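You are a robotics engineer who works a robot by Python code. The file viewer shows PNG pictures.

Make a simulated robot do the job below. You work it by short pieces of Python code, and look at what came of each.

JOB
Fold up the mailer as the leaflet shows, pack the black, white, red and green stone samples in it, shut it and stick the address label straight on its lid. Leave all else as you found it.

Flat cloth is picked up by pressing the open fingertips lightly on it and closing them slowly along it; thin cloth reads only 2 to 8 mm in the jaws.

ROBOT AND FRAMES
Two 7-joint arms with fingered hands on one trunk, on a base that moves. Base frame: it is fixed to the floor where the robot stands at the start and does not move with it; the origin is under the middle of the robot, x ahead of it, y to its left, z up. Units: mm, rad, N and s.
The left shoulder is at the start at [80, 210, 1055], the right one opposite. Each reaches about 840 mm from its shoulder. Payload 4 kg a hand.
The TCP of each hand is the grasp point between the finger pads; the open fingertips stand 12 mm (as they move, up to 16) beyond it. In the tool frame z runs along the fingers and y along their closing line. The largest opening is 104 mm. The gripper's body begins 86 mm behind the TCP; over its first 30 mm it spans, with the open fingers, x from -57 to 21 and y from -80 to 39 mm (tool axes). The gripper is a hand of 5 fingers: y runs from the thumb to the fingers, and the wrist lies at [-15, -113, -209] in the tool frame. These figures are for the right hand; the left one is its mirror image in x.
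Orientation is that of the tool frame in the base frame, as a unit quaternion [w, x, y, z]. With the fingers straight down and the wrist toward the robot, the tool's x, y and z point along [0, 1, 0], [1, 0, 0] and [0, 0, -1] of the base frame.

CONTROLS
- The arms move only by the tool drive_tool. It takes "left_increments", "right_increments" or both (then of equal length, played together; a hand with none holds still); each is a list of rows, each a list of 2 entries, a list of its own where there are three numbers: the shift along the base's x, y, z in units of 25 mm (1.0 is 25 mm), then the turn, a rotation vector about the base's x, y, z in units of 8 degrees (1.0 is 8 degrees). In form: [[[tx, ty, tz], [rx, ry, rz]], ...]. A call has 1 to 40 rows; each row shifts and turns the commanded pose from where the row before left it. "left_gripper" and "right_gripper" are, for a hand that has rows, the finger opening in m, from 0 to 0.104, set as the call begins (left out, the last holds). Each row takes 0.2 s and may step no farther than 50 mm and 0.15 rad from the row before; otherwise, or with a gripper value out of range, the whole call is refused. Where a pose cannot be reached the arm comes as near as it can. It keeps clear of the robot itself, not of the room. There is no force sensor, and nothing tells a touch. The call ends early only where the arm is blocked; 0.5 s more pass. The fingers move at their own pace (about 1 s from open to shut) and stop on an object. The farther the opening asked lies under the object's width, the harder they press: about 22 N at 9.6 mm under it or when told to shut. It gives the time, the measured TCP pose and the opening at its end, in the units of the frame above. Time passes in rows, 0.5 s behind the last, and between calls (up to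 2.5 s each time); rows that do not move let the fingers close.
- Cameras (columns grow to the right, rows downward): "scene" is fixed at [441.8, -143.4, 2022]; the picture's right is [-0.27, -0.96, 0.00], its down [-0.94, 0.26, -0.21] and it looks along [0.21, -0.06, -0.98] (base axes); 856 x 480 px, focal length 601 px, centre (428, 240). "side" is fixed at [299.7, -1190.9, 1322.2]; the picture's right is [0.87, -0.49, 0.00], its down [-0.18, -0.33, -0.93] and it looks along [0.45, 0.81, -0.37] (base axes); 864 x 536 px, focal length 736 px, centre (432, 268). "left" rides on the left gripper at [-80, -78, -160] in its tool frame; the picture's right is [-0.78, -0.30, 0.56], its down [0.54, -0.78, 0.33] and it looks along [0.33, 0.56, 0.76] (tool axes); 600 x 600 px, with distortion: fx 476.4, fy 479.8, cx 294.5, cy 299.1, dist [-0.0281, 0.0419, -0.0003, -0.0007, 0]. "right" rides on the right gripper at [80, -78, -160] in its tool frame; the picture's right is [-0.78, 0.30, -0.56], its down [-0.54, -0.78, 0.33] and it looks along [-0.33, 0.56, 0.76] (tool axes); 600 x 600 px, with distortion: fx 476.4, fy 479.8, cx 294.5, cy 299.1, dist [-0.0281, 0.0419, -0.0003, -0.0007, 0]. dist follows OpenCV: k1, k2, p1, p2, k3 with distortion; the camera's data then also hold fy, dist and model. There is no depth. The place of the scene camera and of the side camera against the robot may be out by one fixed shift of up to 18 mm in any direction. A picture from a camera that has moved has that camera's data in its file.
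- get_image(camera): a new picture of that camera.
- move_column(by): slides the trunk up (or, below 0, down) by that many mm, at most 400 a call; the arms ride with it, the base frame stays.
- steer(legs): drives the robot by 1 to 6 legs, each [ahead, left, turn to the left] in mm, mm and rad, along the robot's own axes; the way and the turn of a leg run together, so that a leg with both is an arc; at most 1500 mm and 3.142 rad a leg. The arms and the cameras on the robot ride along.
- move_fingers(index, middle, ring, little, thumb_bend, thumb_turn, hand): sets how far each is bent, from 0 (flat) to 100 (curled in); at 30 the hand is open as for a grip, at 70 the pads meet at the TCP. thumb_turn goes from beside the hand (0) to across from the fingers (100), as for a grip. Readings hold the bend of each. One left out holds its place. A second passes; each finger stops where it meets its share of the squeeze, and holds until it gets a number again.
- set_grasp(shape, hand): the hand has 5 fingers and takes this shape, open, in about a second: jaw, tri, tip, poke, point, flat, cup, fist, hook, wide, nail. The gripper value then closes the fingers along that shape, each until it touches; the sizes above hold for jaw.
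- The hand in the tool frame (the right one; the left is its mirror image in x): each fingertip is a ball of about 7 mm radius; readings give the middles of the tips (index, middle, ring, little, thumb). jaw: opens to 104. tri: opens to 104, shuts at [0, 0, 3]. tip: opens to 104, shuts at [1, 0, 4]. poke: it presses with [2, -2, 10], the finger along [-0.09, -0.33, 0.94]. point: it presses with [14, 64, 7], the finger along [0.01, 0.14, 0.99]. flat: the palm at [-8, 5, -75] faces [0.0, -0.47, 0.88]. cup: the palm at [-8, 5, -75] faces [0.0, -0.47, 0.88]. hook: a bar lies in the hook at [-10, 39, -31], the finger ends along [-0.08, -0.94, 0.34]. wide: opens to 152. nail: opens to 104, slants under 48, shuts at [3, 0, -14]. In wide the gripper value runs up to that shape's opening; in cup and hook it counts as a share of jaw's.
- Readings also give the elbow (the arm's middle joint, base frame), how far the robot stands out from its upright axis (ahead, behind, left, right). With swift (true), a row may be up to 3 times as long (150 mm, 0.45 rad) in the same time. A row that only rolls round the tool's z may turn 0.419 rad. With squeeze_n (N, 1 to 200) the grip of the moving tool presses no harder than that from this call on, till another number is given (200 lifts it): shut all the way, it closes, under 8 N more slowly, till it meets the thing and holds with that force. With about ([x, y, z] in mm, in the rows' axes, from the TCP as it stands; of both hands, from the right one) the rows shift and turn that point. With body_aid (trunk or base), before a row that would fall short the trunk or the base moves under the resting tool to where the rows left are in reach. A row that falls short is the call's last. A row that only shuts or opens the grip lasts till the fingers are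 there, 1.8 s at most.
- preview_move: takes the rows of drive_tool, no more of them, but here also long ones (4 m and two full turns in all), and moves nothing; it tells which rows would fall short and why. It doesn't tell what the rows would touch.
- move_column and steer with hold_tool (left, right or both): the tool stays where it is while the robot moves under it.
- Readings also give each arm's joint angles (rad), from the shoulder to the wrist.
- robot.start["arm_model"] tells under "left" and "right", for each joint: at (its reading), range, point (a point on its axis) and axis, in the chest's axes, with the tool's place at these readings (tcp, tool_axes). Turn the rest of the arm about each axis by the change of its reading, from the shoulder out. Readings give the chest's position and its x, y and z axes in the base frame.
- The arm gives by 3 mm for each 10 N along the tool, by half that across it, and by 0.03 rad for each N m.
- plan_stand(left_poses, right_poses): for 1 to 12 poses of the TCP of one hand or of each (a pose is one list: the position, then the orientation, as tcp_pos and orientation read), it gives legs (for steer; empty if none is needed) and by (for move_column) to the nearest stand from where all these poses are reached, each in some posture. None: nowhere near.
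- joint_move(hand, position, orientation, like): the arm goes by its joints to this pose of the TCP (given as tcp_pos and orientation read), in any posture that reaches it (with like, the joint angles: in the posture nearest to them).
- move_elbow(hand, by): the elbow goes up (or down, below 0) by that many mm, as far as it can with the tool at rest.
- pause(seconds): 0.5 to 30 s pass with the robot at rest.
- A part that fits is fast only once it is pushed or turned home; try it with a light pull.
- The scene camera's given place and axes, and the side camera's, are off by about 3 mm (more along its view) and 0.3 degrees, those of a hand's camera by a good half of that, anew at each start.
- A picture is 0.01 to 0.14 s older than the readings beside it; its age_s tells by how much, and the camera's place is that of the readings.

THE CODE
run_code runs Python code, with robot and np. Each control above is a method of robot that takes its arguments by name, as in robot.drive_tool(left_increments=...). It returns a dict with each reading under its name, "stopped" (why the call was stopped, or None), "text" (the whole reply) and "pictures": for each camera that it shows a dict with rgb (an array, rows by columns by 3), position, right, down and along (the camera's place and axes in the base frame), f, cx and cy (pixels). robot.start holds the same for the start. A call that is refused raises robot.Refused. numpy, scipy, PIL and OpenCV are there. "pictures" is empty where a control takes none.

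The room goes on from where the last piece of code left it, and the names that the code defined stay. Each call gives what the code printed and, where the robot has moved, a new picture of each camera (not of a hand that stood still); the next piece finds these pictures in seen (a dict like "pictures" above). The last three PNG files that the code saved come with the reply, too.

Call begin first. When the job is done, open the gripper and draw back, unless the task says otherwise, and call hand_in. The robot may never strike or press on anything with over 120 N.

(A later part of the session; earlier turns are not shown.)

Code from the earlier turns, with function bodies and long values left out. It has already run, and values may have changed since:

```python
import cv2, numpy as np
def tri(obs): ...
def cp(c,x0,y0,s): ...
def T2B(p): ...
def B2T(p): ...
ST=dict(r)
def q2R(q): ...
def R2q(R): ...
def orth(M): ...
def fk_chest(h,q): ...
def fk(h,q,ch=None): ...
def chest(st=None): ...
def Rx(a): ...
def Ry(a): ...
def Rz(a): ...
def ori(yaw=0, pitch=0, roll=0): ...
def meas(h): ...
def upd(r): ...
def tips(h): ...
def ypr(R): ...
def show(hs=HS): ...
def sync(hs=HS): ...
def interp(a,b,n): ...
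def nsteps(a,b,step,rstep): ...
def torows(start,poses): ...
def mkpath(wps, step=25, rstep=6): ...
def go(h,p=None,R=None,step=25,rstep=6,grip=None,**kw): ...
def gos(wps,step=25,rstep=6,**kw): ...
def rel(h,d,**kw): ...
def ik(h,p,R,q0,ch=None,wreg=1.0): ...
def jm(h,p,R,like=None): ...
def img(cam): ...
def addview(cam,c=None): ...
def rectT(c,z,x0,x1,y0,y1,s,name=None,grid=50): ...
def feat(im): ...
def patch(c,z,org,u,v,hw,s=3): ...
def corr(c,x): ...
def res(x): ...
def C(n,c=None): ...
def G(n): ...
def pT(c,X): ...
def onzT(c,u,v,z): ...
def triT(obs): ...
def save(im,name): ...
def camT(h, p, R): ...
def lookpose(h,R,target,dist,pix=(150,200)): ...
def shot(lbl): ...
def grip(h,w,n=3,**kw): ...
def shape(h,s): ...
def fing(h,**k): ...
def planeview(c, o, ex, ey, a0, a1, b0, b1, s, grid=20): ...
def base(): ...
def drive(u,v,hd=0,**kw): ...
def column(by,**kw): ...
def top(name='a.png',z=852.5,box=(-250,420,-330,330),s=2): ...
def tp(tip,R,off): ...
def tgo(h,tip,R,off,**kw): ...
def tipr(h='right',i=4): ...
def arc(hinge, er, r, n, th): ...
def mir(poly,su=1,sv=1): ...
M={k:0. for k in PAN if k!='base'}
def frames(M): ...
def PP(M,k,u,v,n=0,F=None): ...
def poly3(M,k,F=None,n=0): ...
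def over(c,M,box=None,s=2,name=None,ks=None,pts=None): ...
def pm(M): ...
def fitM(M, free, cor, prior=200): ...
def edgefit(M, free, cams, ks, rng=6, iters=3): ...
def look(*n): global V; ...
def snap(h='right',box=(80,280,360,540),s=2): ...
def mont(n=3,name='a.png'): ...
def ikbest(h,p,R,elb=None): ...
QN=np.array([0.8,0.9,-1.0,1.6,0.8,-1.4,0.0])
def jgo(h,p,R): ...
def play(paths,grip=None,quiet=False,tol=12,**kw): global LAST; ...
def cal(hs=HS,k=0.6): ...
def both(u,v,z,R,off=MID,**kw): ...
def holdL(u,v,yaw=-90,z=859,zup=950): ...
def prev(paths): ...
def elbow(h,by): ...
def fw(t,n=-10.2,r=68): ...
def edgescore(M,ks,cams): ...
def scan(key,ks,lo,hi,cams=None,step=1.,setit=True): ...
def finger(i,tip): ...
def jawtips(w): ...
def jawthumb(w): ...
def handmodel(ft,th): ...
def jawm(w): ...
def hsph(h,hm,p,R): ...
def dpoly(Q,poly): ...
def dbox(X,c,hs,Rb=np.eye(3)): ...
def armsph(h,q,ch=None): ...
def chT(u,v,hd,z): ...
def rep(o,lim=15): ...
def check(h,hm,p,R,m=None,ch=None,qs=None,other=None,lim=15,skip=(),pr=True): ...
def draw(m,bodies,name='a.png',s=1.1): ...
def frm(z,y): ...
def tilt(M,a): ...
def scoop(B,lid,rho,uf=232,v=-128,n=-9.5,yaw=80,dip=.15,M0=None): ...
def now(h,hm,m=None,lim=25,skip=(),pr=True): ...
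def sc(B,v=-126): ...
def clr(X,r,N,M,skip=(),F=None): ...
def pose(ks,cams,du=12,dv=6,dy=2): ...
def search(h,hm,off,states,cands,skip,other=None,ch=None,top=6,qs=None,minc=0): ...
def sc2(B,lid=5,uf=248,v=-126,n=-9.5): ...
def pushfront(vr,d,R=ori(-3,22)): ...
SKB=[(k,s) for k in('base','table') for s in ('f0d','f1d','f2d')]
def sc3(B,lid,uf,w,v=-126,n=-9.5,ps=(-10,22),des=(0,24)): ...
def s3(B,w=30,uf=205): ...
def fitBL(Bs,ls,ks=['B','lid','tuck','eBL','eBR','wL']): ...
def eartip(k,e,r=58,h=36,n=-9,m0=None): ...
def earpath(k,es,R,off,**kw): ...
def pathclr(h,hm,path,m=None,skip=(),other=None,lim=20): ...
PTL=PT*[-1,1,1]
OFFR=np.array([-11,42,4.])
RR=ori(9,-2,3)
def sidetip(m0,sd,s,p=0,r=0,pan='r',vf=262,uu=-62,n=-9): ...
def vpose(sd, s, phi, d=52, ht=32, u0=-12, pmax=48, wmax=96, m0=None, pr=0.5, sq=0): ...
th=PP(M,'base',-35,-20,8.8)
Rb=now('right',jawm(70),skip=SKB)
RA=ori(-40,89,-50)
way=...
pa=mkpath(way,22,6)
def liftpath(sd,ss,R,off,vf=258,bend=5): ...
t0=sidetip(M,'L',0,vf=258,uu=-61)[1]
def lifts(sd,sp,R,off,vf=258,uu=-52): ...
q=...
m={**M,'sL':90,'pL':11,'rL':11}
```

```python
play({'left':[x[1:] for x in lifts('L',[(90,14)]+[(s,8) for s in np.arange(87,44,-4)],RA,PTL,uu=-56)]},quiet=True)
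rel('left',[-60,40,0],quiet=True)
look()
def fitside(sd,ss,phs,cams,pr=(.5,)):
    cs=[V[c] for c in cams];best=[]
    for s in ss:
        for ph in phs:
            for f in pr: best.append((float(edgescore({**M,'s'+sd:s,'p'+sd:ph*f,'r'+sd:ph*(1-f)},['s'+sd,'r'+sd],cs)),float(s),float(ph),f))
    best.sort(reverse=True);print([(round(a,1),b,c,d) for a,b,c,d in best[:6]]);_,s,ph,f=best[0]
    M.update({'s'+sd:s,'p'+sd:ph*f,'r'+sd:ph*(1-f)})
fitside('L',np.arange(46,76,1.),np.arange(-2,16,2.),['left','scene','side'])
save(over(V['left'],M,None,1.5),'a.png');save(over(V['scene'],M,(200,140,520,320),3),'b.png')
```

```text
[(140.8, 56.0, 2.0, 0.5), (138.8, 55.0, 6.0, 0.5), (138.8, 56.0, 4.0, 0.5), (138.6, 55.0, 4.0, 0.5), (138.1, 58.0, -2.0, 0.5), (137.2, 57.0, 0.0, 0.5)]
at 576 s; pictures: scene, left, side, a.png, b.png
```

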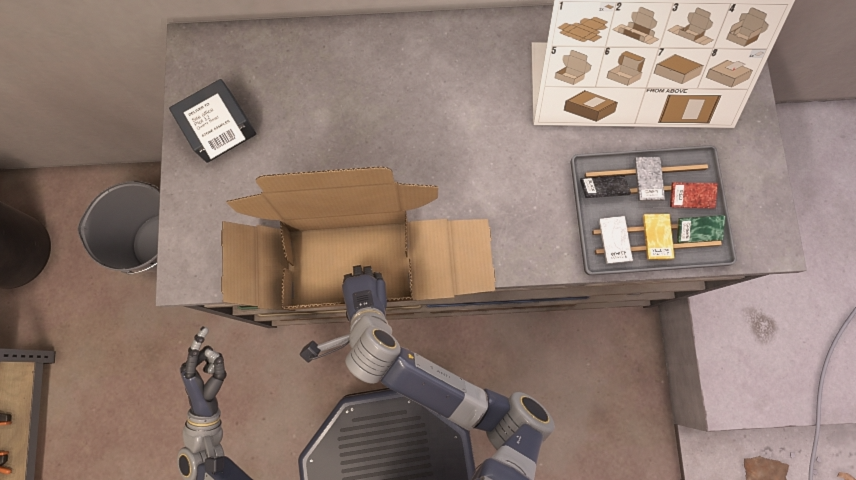

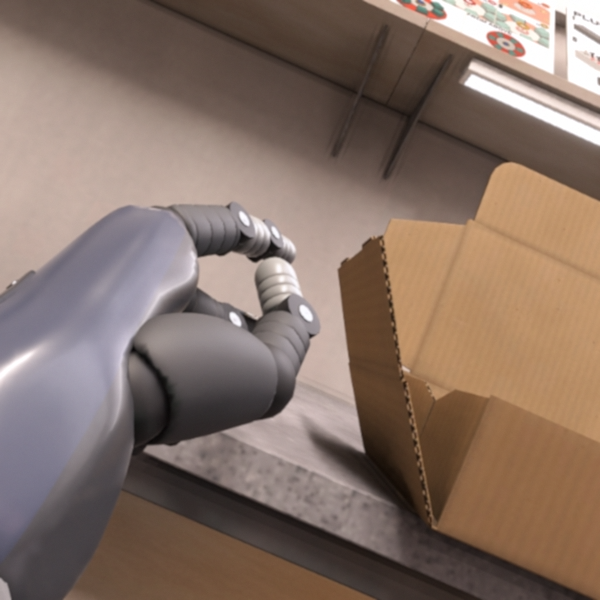

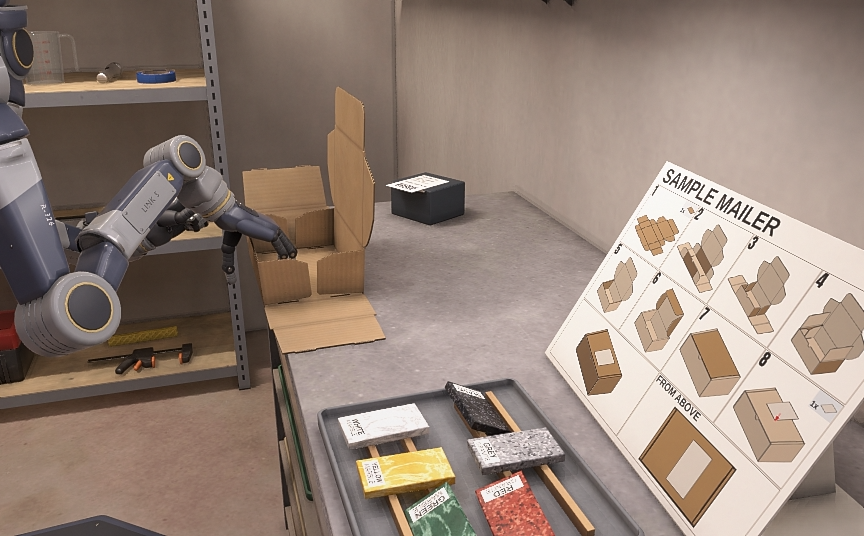

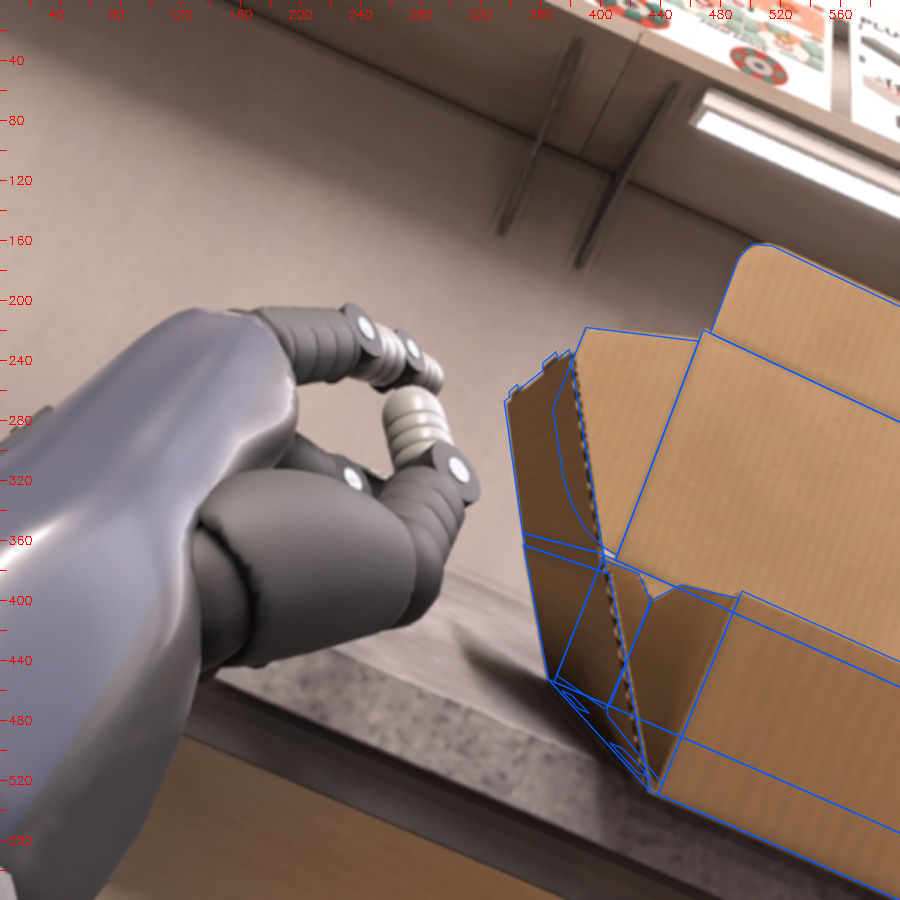

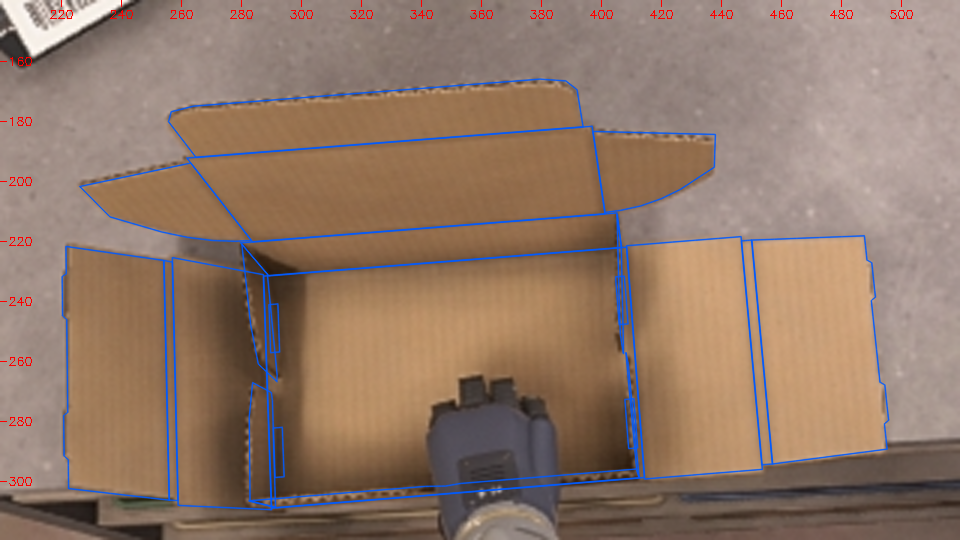

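```python
th=PP(M,'base',-35,-20,8.8)
for st_ in ((-614.6,-8.2,6.2,1222),(-600,60,0,1222),(-590,90,-5,1222),(-590,90,-12,1222),(-600,60,-8,1222),(-600,60,-8,1160)):
    ch=chT(*st_);print(st_)
    q,e=ik('right',tp(th,RR,OFFR),RR,QN,ch,wreg=2);print('  hold',np.round(q,1).tolist(),round(e,1))
    q=QN
    for s,phi in ((50,2),(90,40),(90,110),(90,180)):
        m,p,R,w=vpose('L',s,phi);q,e=ik('left',p,R,q,ch,wreg=2);print('  ',s,phi,np.round(q,1).tolist(),round(e,1))
```

```text
(-614.6, -8.2, 6.2, 1222)
  hold [0.6, 0.4, -1.3, 1.9, 0.0, -1.5, 0.8] 0.0
   50 2 [0.5, 1.0, -0.4, 0.3, 1.7, -2.0, -1.9] 0.2
   90 40 [0.4, 0.7, -0.4, 0.9, 1.7, -1.8, -1.6] 0.0
   90 110 [0.4, 0.7, -0.5, 1.0, 1.5, -1.6, -1.5] 0.0
   90 180 [0.3, 0.8, -0.8, 1.2, 1.0, -1.7, -1.1] 0.0
(-600, 60, 0, 1222)
  hold [0.8, 0.3, -1.4, 2.0, 0.1, -1.5, 0.5] 0.0
   50 2 [0.7, 0.7, -0.5, 0.9, 1.8, -1.9, -1.7] 0.1
   90 40 [0.6, 0.5, -0.5, 1.2, 1.8, -1.6, -1.5] 0.0
   90 110 [0.5, 0.6, -0.6, 1.3, 1.5, -1.5, -1.4] 0.0
   90 180 [0.3, 0.8, -0.9, 1.4, 1.0, -1.6, -0.9] 0.0
(-590, 90, -5, 1222)
  hold [0.8, 0.3, -1.4, 2.0, 0.1, -1.4, 0.4] 0.0
   50 2 [0.9, 0.6, -0.5, 1.1, 1.8, -1.9, -1.6] 0.1
   90 40 [0.7, 0.5, -0.6, 1.3, 1.7, -1.6, -1.5] 0.0
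   90 110 [0.6, 0.5, -0.7, 1.4, 1.5, -1.5, -1.3] 0.0
   90 180 [0.4, 0.8, -0.9, 1.5, 0.9, -1.6, -0.8] 0.0
(-590, 90, -12, 1222)
  hold [0.6, 0.4, -1.3, 1.9, 0.2, -1.4, 0.5] 0.0
   50 2 [1.1, 0.5, -0.5, 1.1, 1.7, -1.9, -1.6] 0.0
   90 40 [0.9, 0.4, -0.6, 1.4, 1.7, -1.6, -1.4] 0.0
   90 110 [0.8, 0.4, -0.7, 1.5, 1.4, -1.5, -1.3] 0.0
   90 180 [0.6, 0.7, -0.9, 1.6, 0.9, -1.7, -0.8] 0.0
(-600, 60, -8, 1222)
  hold [0.5, 0.5, -1.3, 1.9, 0.2, -1.4, 0.6] 0.0
   50 2 [1.0, 0.6, -0.5, 1.0, 1.7, -1.9, -1.7] 0.1
   90 40 [0.8, 0.5, -0.5, 1.3, 1.7, -1.7, -1.5] 0.0
   90 110 [0.7, 0.5, -0.7, 1.4, 1.5, -1.6, -1.4] 0.0
   90 180 [0.6, 0.7, -0.9, 1.5, 0.9, -1.7, -0.9] 0.0
(-600, 60, -8, 1160)
  hold [0.4, 0.6, -1.2, 1.9, 0.3, -1.6, 0.7] 0.0
   50 2 [1.0, 0.6, -0.5, 1.1, 1.8, -1.9, -1.5] 0.0
   90 40 [0.8, 0.5, -0.5, 1.4, 1.8, -1.7, -1.3] 0.0
   90 110 [0.7, 0.6, -0.6, 1.5, 1.5, -1.6, -1.2] 0.0
   90 180 [0.6, 0.9, -0.9, 1.6, 1.1, -1.8, -0.8] 0.0
at 576 s; pictures: none, as the robot has not moved
```

```python
rel('right',[0,0,14],step=5,quiet=True); sync(['right']); rel('right',[-5,0,115],quiet=True)
rel('left',[0,70,70],quiet=True)
drive(-600,70,0)
show(['left','right'])
shape('left','jaw')
def holdR(bu=-35,bv=-20,press=8.5,h='right',w=70):
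    sv=1 if h=='right' else -1
    R=frames(M)['base'][0]@ori(7*sv,-2,3*sv);off=np.array([-11*sv,7+w/2,4.]);th=PP(M,'base',bu,bv,8.8)
    tgo(h,th+[0,0,125],R,off,quiet=True,grip=w);cal(h);tgo(h,th+[0,0,12],R,off,quiet=True);cal(h)
    rel(h,[0,0,-(tips(h)[:3,2].min()-860.3)-press],step=4)
    return now(h,jawm(w),skip=SKB)
look('scene','side');pose(['base','sR','rR','sL','rL'],['scene','side'],2,2,1)
Rb=holdR()
```

```text
base (array([-593.2,   67.6]), np.float64(-0.008592595312698416))
left p [-200.4  336.3  964.7] ypr [-46.5  89.  -50.1] err [0. 0. 0.] dR 0.0 w 96.0 q [1.22, -0.27, -0.18, 1.58, 1.96, -1.45, -0.93]
right p [-165.9   20.2  987. ] ypr [ 2.8 -2.1  3. ] err [0. 0. 0.] dR 0.0 w 71.4 q [0.35, 0.77, -1.07, 2.05, 0.33, -1.89, 0.91]
pose {'u': -101.0, 'v': 7.2, 'yaw': 1.6}
right p [-176.3   -8.2  864.2] ypr [ 8.6 -0.7  2.8] err [3.2 1.5 6.5] dR 1.3 w 70.5 q [0.97, 0.31, -1.56, 1.99, 0.04, -1.4, 0.54]
right now: F/tb:8 base/f1m:12 table/f1m:15
at 587 s; pictures: scene, left, side
```

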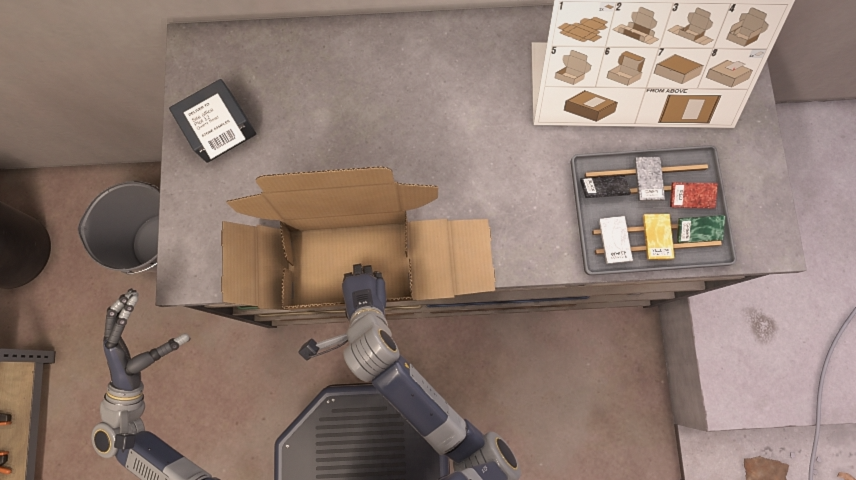

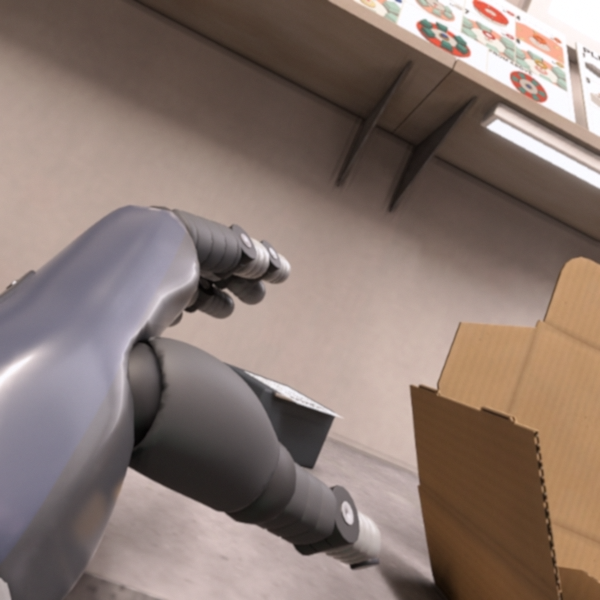

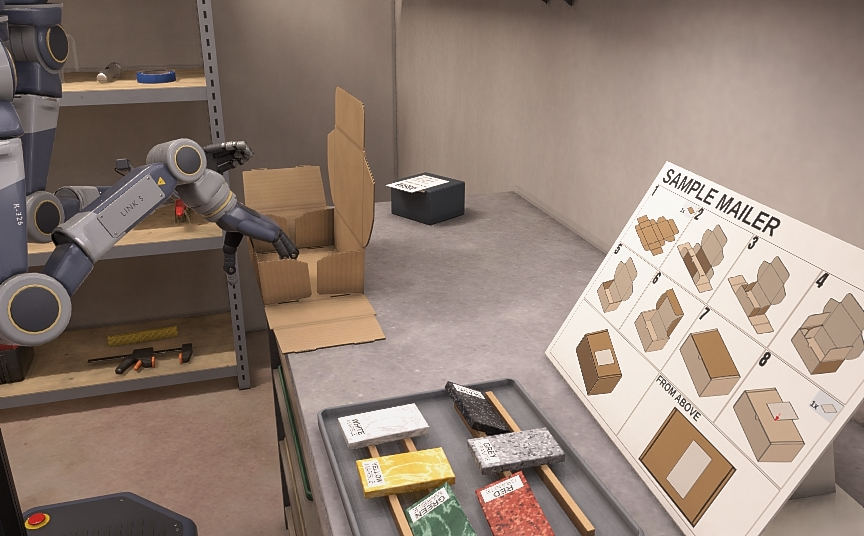

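```python
def vpose(sd,s,phi,d=52,ht=32,u0=-12,pmax=48,wmax=90,m0=None,pr=.5,sq=0,dy=0,dp=0):
    m={**(m0 or M),'s'+sd:s,'p'+sd:phi*pr,'r'+sd:phi*(1-pr)};sv=1 if sd=='L' else -1
    Rb,_=frames(m)['base'];T=PP(m,'s'+sd,u0,sv*(123+ht),-10);Fp=PP(m,'r'+sd,u0,sv*(208+d),-9)
    y=(Fp-T)@Rb;D=np.linalg.norm(y);pit=np.degrees(np.arctan2(y[2],-sv*y[1]))
    pit=min(pit,pmax)+dp;D=min(D,wmax+15)
    R=Rb@ori(-sv*(90-dy),pit,0);w=D-15
    return m,Fp-R@[0,7+w/2,3.5],R,w-sq
m,p0,R0_,w0=vpose('L',48,2,dy=12,pmax=50)
way=[{'left':(p0+[-30,90,70],R0_)},{'left':(p0+[0,35,0],R0_)},{'left':(p0,R0_)}]
pa=mkpath(way,22,6)
c=pathclr('left',jawm(90),pa['left'],other=Rb,lim=30)
prev(pa)
seq=[vpose('L',s,ph,dy=np.interp(s,[55,85],[12,0]),pmax=np.interp(s,[55,85],[50,48])) for s,ph in ((55,4),(65,10),(75,12),(85,14),(90,20),(90,45),(90,70))]
for m,p,R,w in seq: check('left',jawm(w),p,R,m,qs=np.array([.8,.6,-.5,1.1,1.8,-1.8,-1.6]),other=Rb,lim=25)
```

```text
left 20 rows: table/td@17:11 rL/f0d@19:18
every row is in reach
left fingertips at the last pose, as now bent (base frame): [[704.0, 173.0, 956.0], [721.0, 173.0, 955.0], [737.0, 176.0, 958.0], [753.0, 193.0, 968.0], [708.0, 250.0, 866.0]]
left [-127.  248.  924.] ik 0 [0.8, 0.5, -0.5, 1.2, 1.7, -1.7, -1.6] rL/f0d:-1 table/td:24
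left [-124.  223.  940.] ik 0 [0.8, 0.5, -0.5, 1.2, 1.8, -1.7, -1.5] rL/f0d:-1
left [-121.  200.  948.] ik 0 [0.7, 0.5, -0.5, 1.2, 1.8, -1.7, -1.5] rL/f0d:-1
left [-118.  175.  953.] ik 0 [0.6, 0.6, -0.6, 1.2, 1.8, -1.7, -1.5] rL/f0d:-0
left [-117.  157.  952.] ik 0 [0.6, 0.6, -0.6, 1.2, 1.8, -1.6, -1.5] rL/f0d:-0
left [-117.  134.  943.] ik 0 [0.6, 0.5, -0.6, 1.2, 1.8, -1.6, -1.5] rL/f0d:-0
left [-116.  115.  928.] ik 0 [0.5, 0.5, -0.6, 1.2, 1.8, -1.5, -1.5] rL/f0d:-0 sL/td:7 eFL/td:11 eBL/td:20
at 589 s; pictures: scene, side
```

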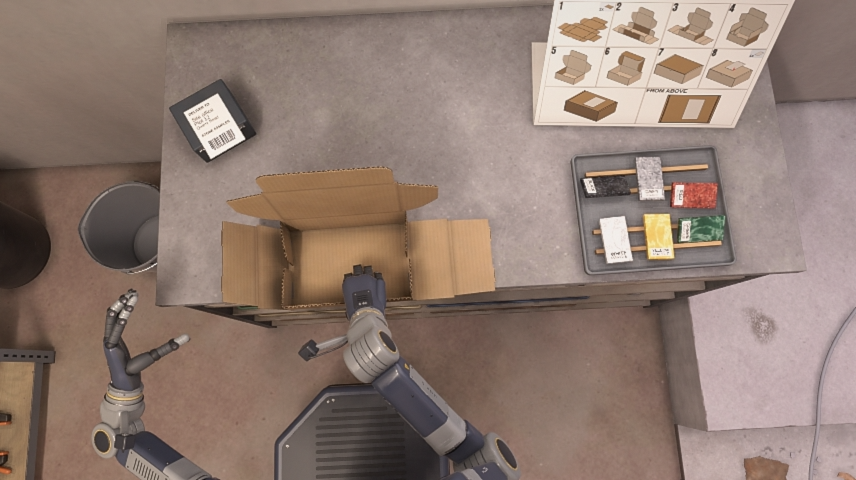

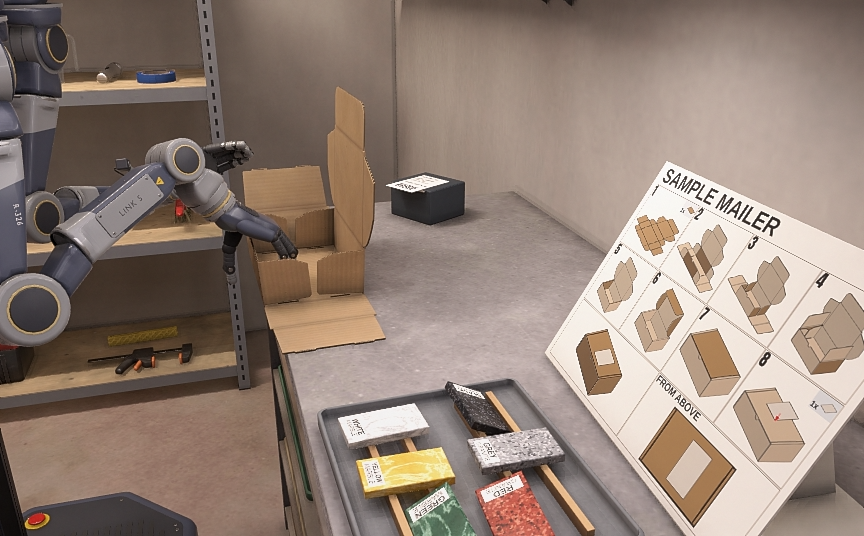

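```python
play(pa,grip={'left':90},quiet=True);cal('left');print(np.round((tips('left')-meas('left')[0])@meas('left')[1],1))
sp=[(52,2),(56,4),(60,7),(64,10),(68,11),(72,12),(76,12),(80,13),(84,14),(88,15),(90,20),(90,27),(90,34),(90,41),(90,48),(90,54),(90,60)]
seq=[vpose('L',s,ph,dy=np.interp(s,[55,85],[12,0]),pmax=np.interp(s,[55,85],[50,48])) for s,ph in sp]
print([round(x[3]) for x in seq])
play({'left':[(p,R) for m,p,R,w in seq]})
look();m=seq[-1][0]
save(over(V['left'],m,None,1.5),'a.png');save(over(V['scene'],m,(200,140,520,320),3),'b.png');save(over(V['side'],m,(220,120,420,370),3),'c.png')
```

```text
[[ -5.7  52.6   3.6]
 [ 10.9  51.4   4.4]
 [ 27.   53.   -0.1]
 [ 42.5  48.8 -14.6]
 [  0.4 -52.1   3.3]]
[90, 90, 90, 90, 90, 90, 90, 90, 90, 90, 90, 90, 90, 90, 89, 88, 86]
left p [-114.4  125.2  935.3] ypr [-88.2  48.    0.3] err [1.8 3.1 0.9] dR 0.3 w 89.6 q [0.62, 0.54, -0.69, 1.18, 1.82, -1.52, -1.53]
at 600 s; pictures: scene, left, side, a.png, b.png, c.png
```

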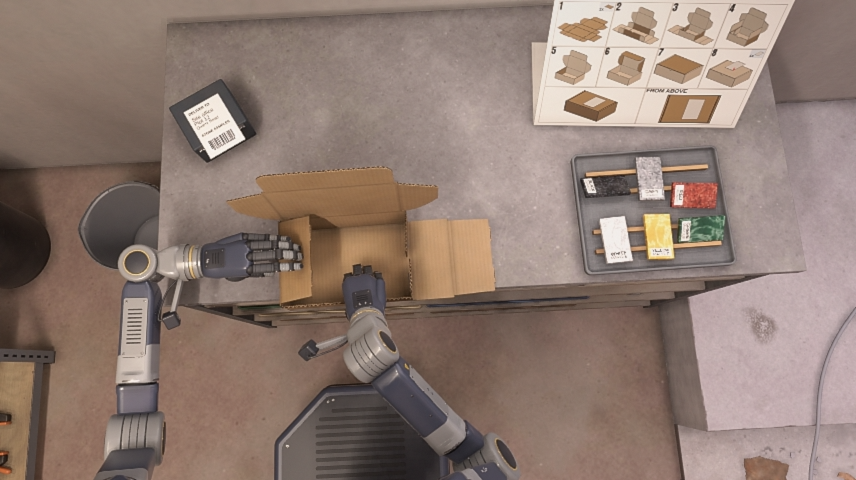

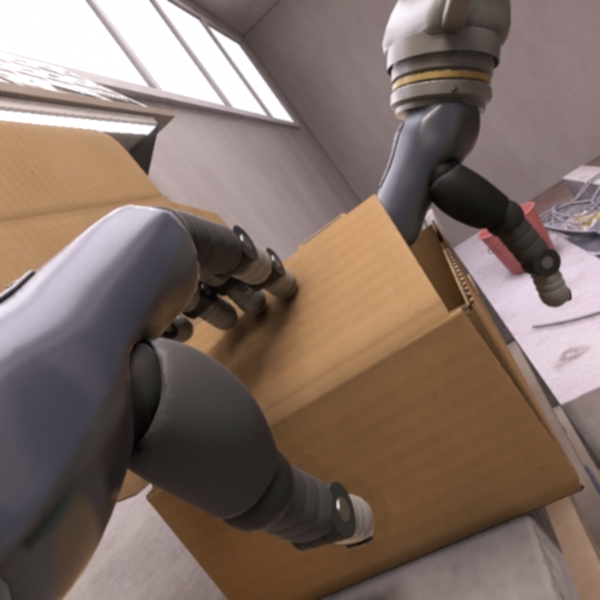

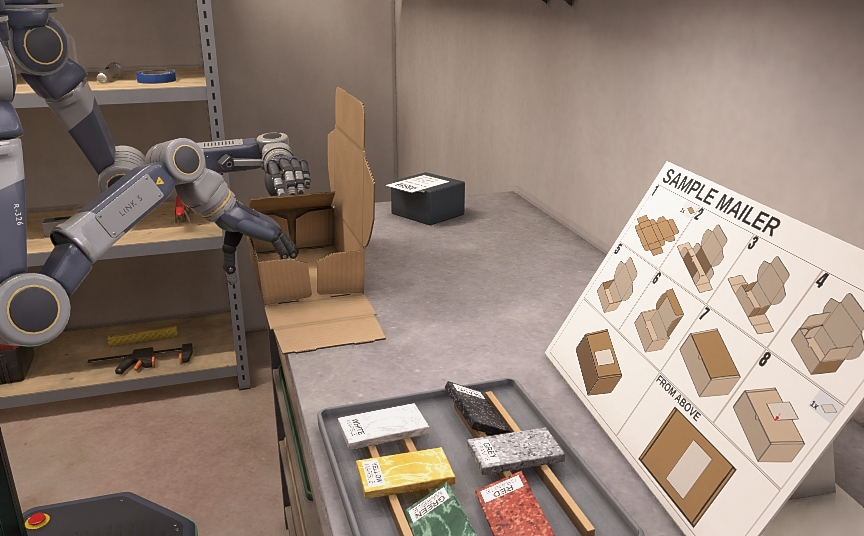

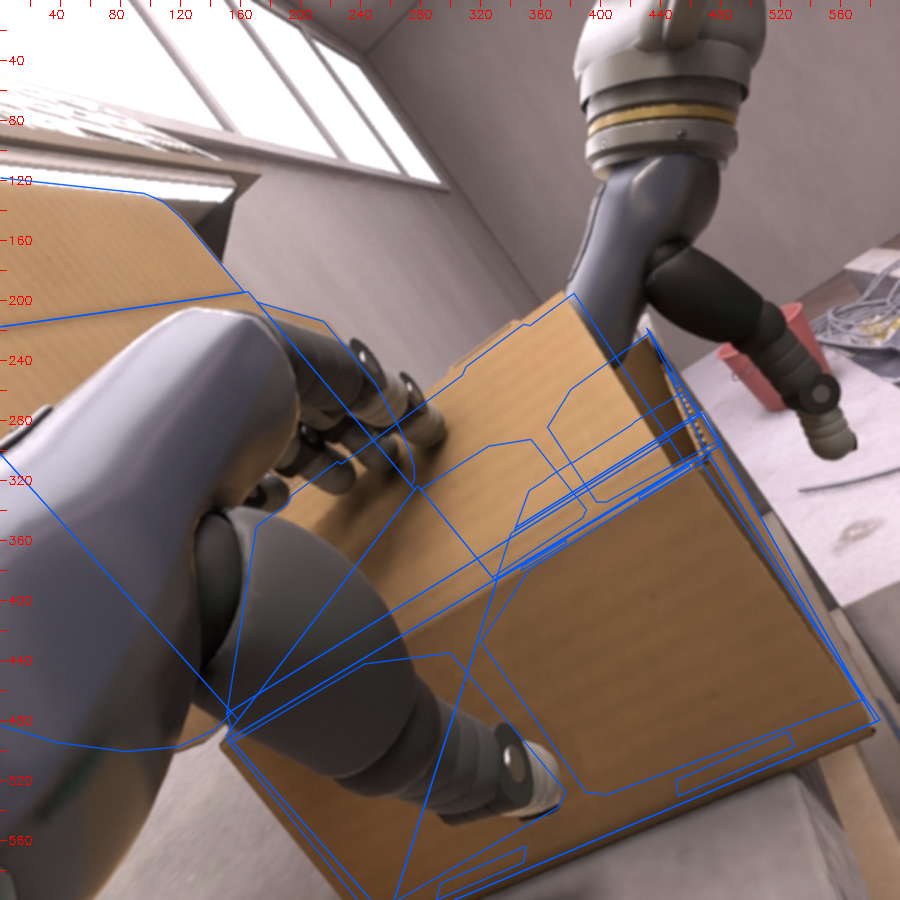

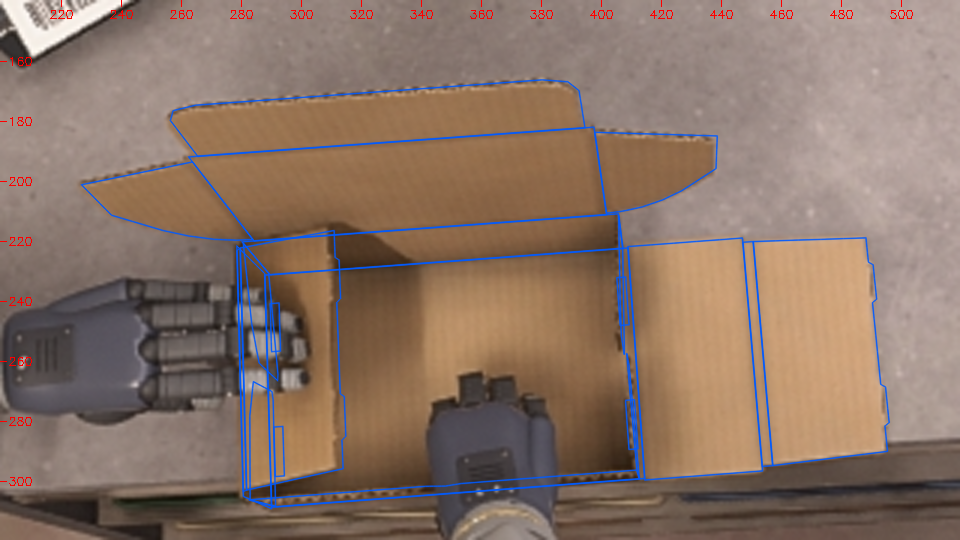

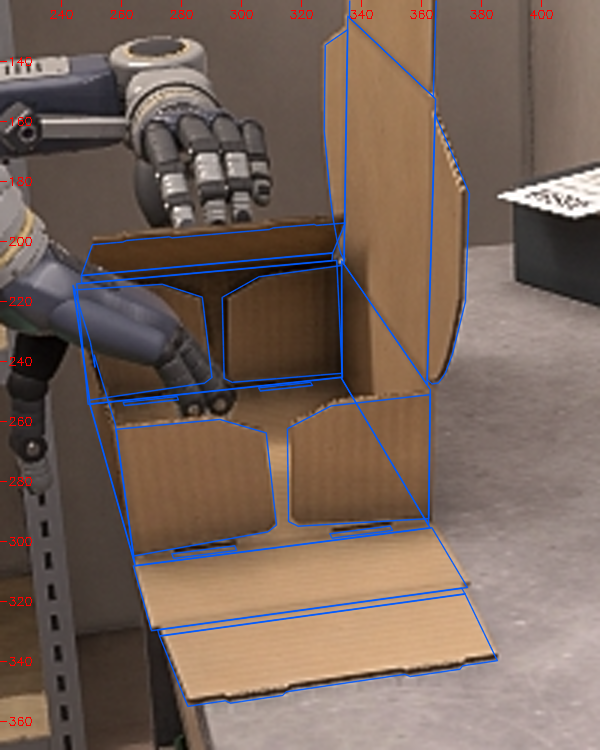

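```python
def vstep(h,sd,phi,bias=(0,0,0),**kw):
    m,p,R,w=vpose(sd,90,phi,**kw)
    go(h,p+np.array(bias),R,step=4,rstep=2.5,grip=max(w,0),quiet=True)
    print(phi,'w %.0f/%.0f'%(w,ST[h+'_opening']*1000 if h+'_opening' in ST else -1),np.round(meas(h)[0]-p,1));return m
print([k for k in ST if 'left' in k])
for phi in (72,84,96,108,120): m=vstep('left','L',phi,bias=(-1,-2,0),d=53,ht=36)
show(['left']);print(np.round(tips('left'),1))
look()
save(over(V['left'],m,None,1.5),'a.png');save(over(V['scene'],m,(200,140,520,320),3),'b.png');save(over(V['side'],m,(220,120,420,370),3),'c.png')
```

```text
['left_tcp_pos', 'left_orientation', 'left_grip_width', 'left_shape', 'left_bend', 'left_fingertips', 'left_joint angles', 'left_elbow', 'trunk travel left (down, up)', "left joints allow a turn about the tool's z of"]
72 w 80/-1 [ 0.5 -1.5  1.4]
84 w 76/-1 [1.9 1.4 1.2]
96 w 70/-1 [1.6 0.5 0.2]
108 w 64/-1 [-0.  -1.2  0.4]
120 w 57/-1 [0.6 0.1 1.2]
left p [-115.2  107.6  905.5] ypr [-88.5  21.9   0.4] err [1.6 2.1 1.2] dR 0.5 w 54.3 q [0.58, 0.64, -0.86, 1.37, 1.44, -1.42, -1.23]
[[-120.4   73.6  913.2]
 [-103.3   73.5  914.9]
 [ -87.3   76.2  919.3]
 [ -71.8   82.6  929. ]
 [-115.1  138.3  889.4]]
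at 607 s; pictures: scene, left, side, a.png, b.png, c.png
```

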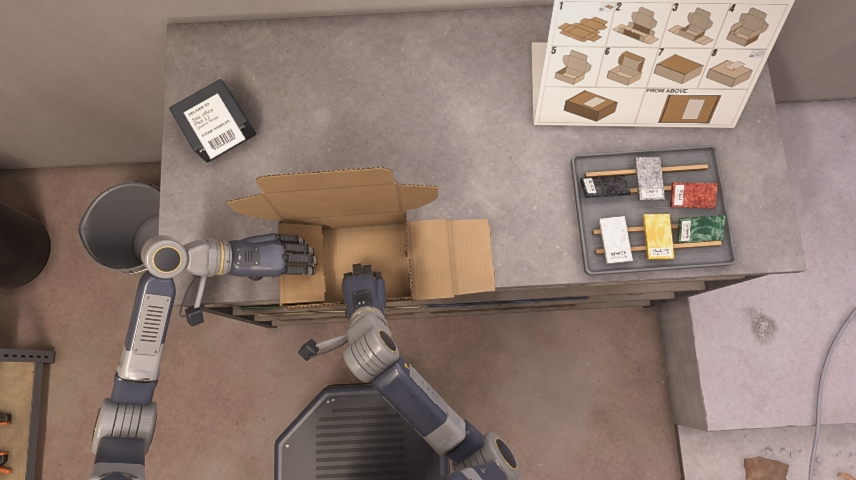

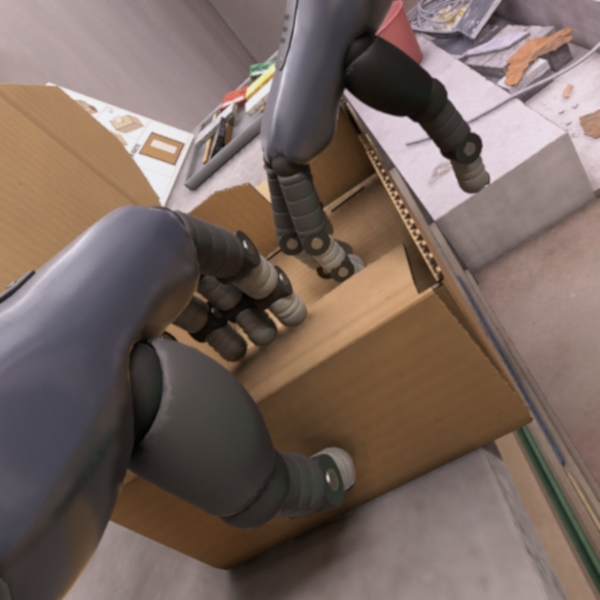

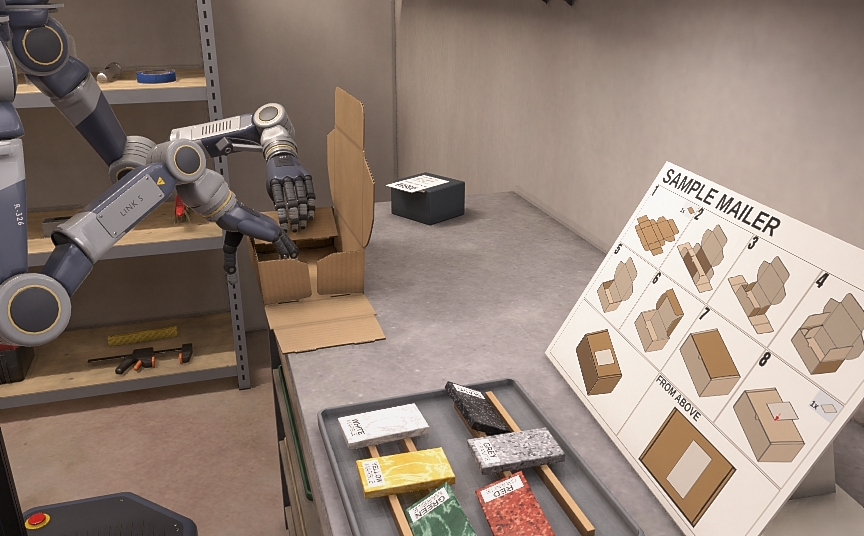

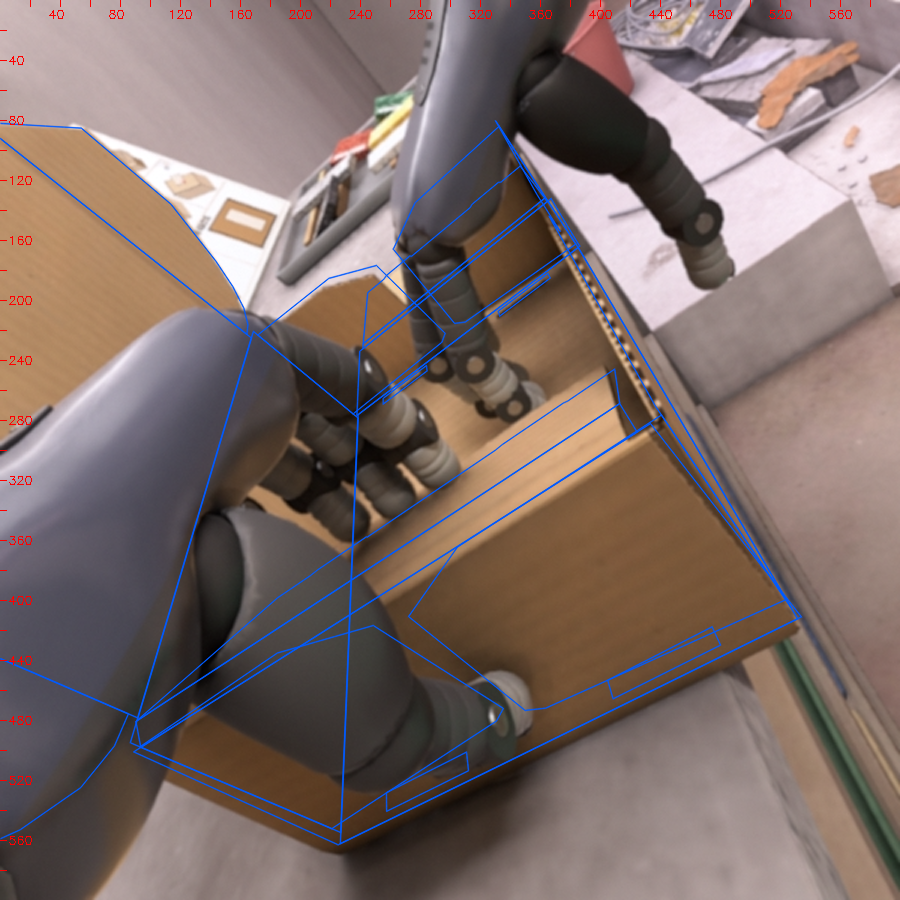

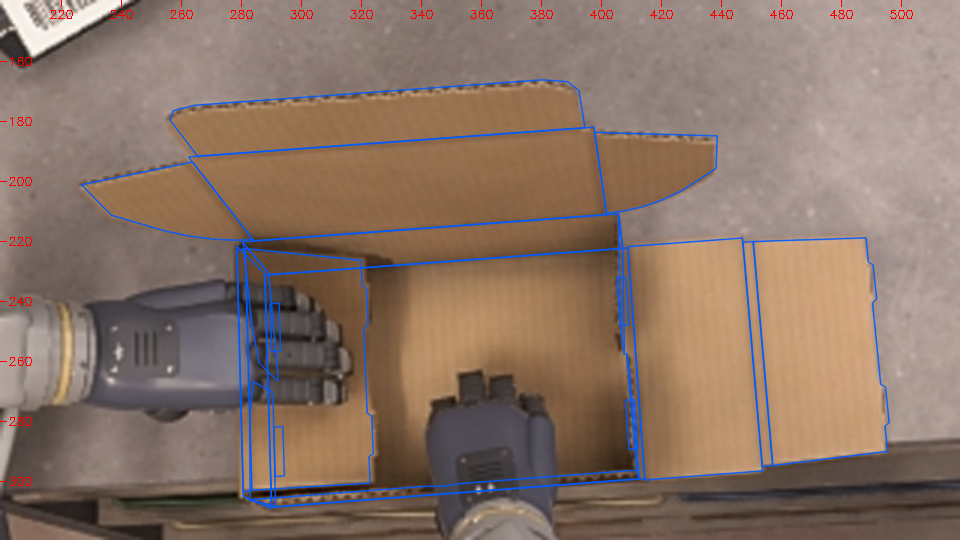

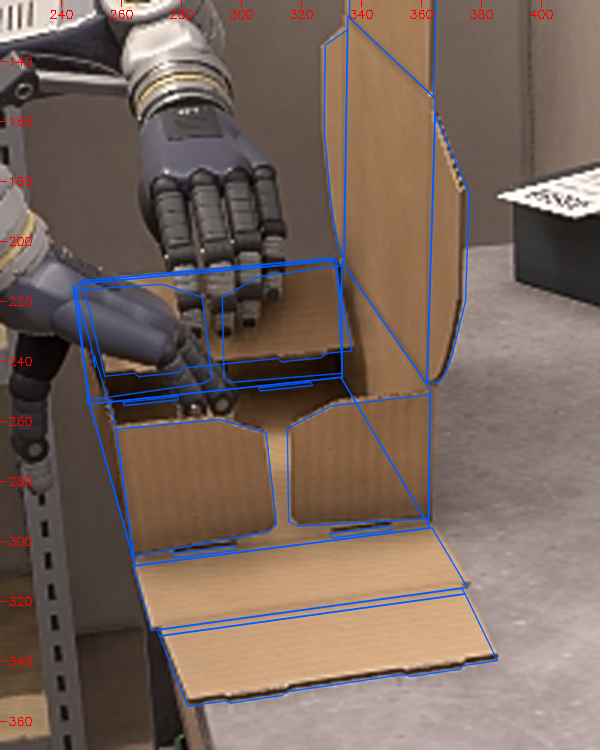

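```python
for phi in (131,141,151,160): m=vstep('left','L',phi,bias=(-1,-1.5,0),d=55,ht=34)
show(['left']);print(np.round(tips('left'),1))
look()
save(over(V['left'],m,None,1.5),'a.png');save(over(V['scene'],m,(240,180,440,320),4),'b.png');save(over(V['side'],m,(230,170,380,310),6),'c.png')
```

```text
131 w 51/-1 [-0.4  0.3  1.6]
141 w 44/-1 [-0.5 -1.4  1.9]
151 w 36/-1 [-0.8 -0.3  1.3]
160 w 29/-1 [-1.2  1.1  0.2]
left p [-117.3  118.1  887.5] ypr [-88.2  -4.5   0.3] err [-0.2  2.6  0.2] dR 0.4 w 30.0 q [0.46, 0.8, -1.0, 1.42, 1.13, -1.5, -0.9]
[[-122.2   98.8  882.6]
 [-106.   100.   883.7]
 [ -89.3   94.1  885.3]
 [ -73.6   98.7  898.2]
 [-117.6  139.4  887.9]]
at 612 s; pictures: scene, left, side, a.png, b.png, c.png
```

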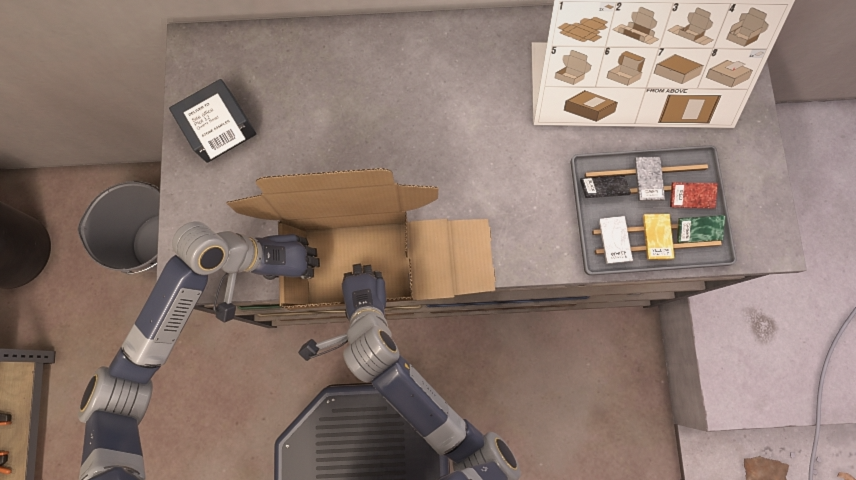

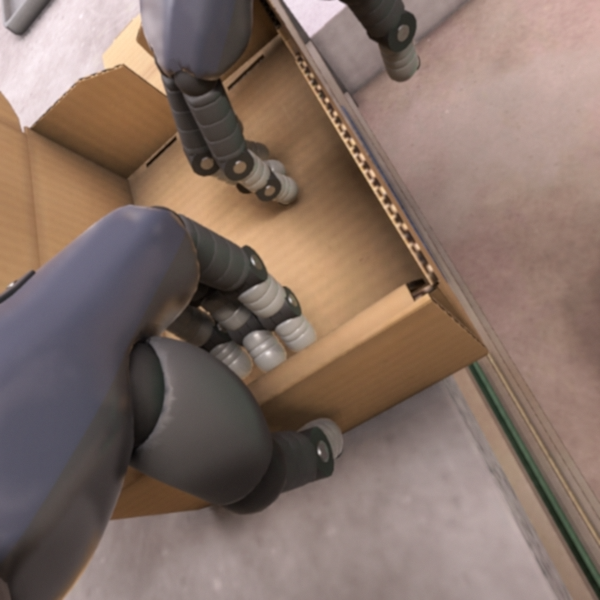

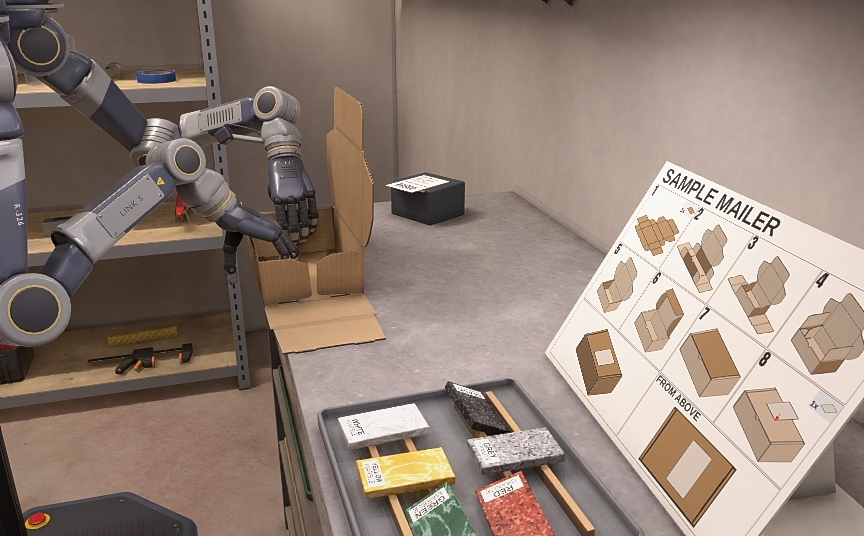

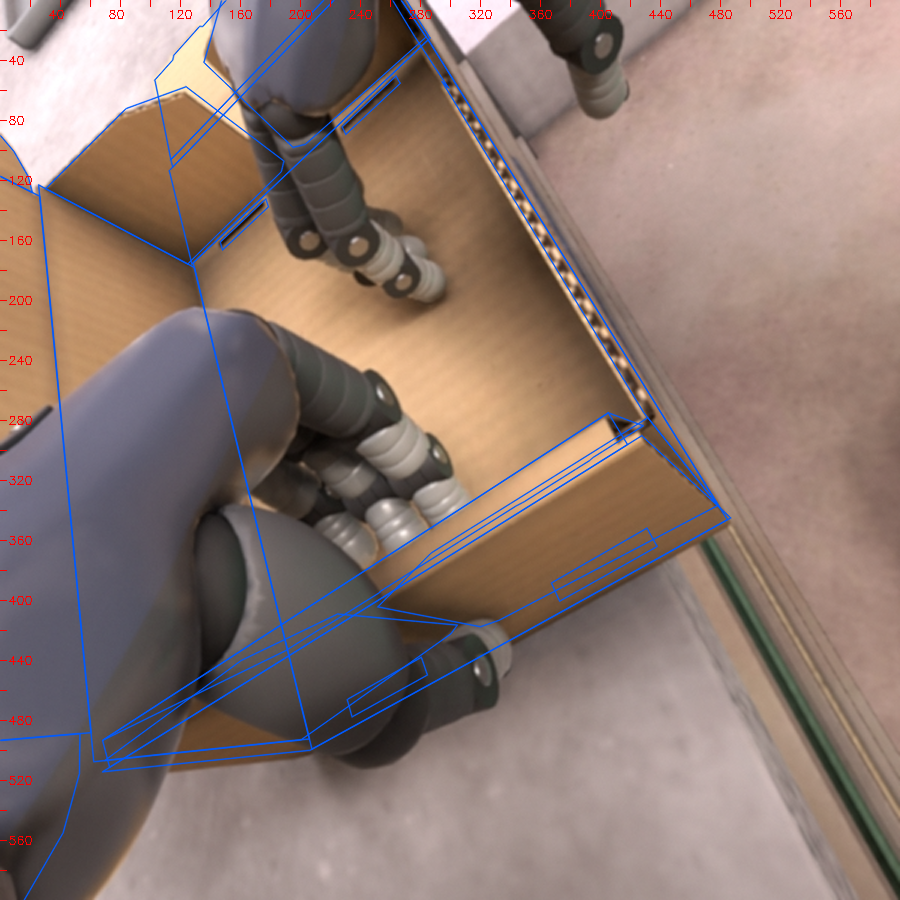

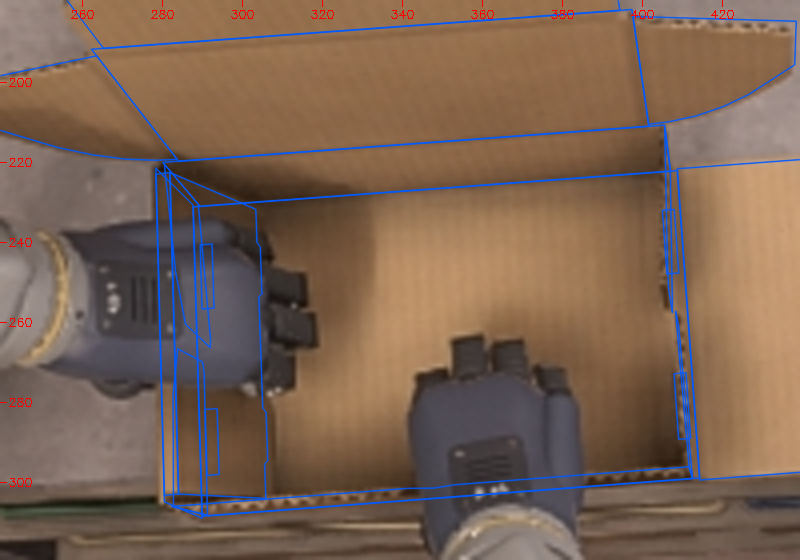

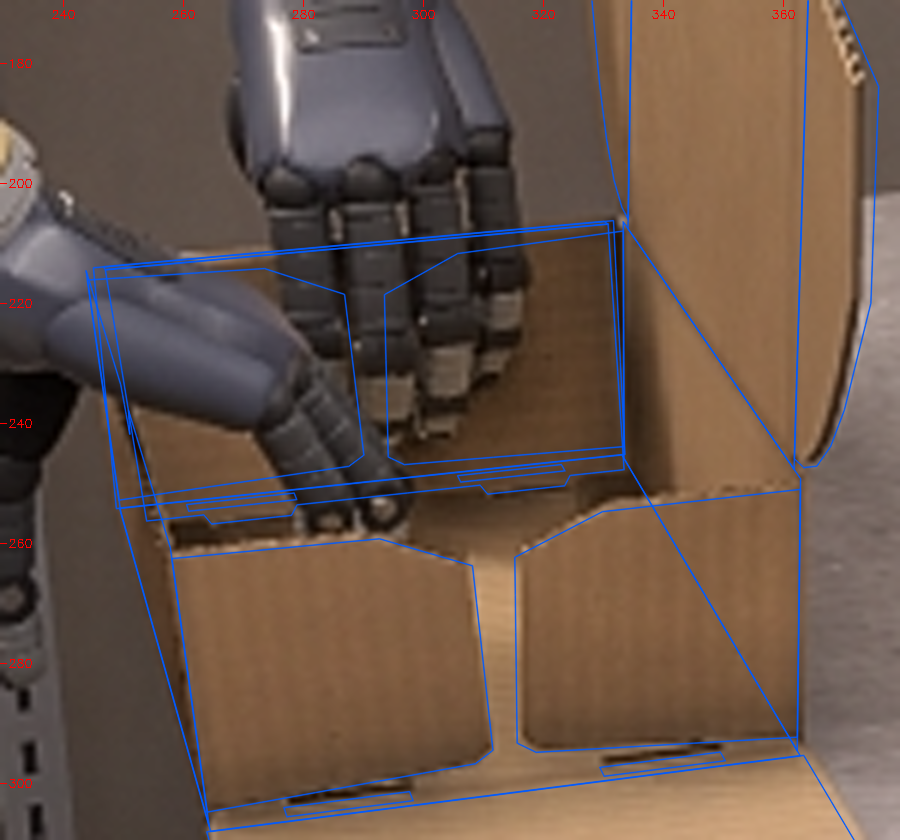

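```python
def W(h): return ST[h+'_grip_width']*(1000 if ST[h+'_grip_width']<1 else 1)
for phi in (167,174,180):
    m=vstep('left','L',phi,bias=(-1,-1.5,0),d=55,ht=30);print('   width',ST['left_grip_width'],np.round(tips('left')[[0,1,4]],1).tolist())
show(['left'])
look()
save(over(V['left'],m,None,1.5),'a.png');save(over(V['scene'],None,(240,180,440,320),4),'b.png');save(over(V['side'],None,(230,170,380,310),6),'c.png')
```

```text
167 w 23/-1 [ 0.4 -0.7  1.3]
   width 26.0 [[-121.1, 101.5, 880.3], [-104.7, 102.2, 880.7], [-115.5, 138.5, 884.2]]
174 w 17/-1 [ 0.4 -3.1  2.9]
   width 22.5 [[-121.7, 103.3, 880.0], [-104.8, 103.1, 879.6], [-116.4, 138.5, 885.1]]
180 w 12/-1 [-0.3 -7.5  4.6]
   width 22.2 [[-122.2, 102.6, 879.1], [-104.7, 101.3, 879.8], [-117.3, 138.0, 887.4]]
left p [-116.7  117.9  885.8] ypr [-88.7 -13.6   0.7] err [ 0.7 -6.   4.6] dR 1.7 w 22.2 q [0.4, 0.88, -1.06, 1.4, 1.06, -1.54, -0.81]
at 615 s; pictures: scene, left, side, a.png, b.png, c.png
```

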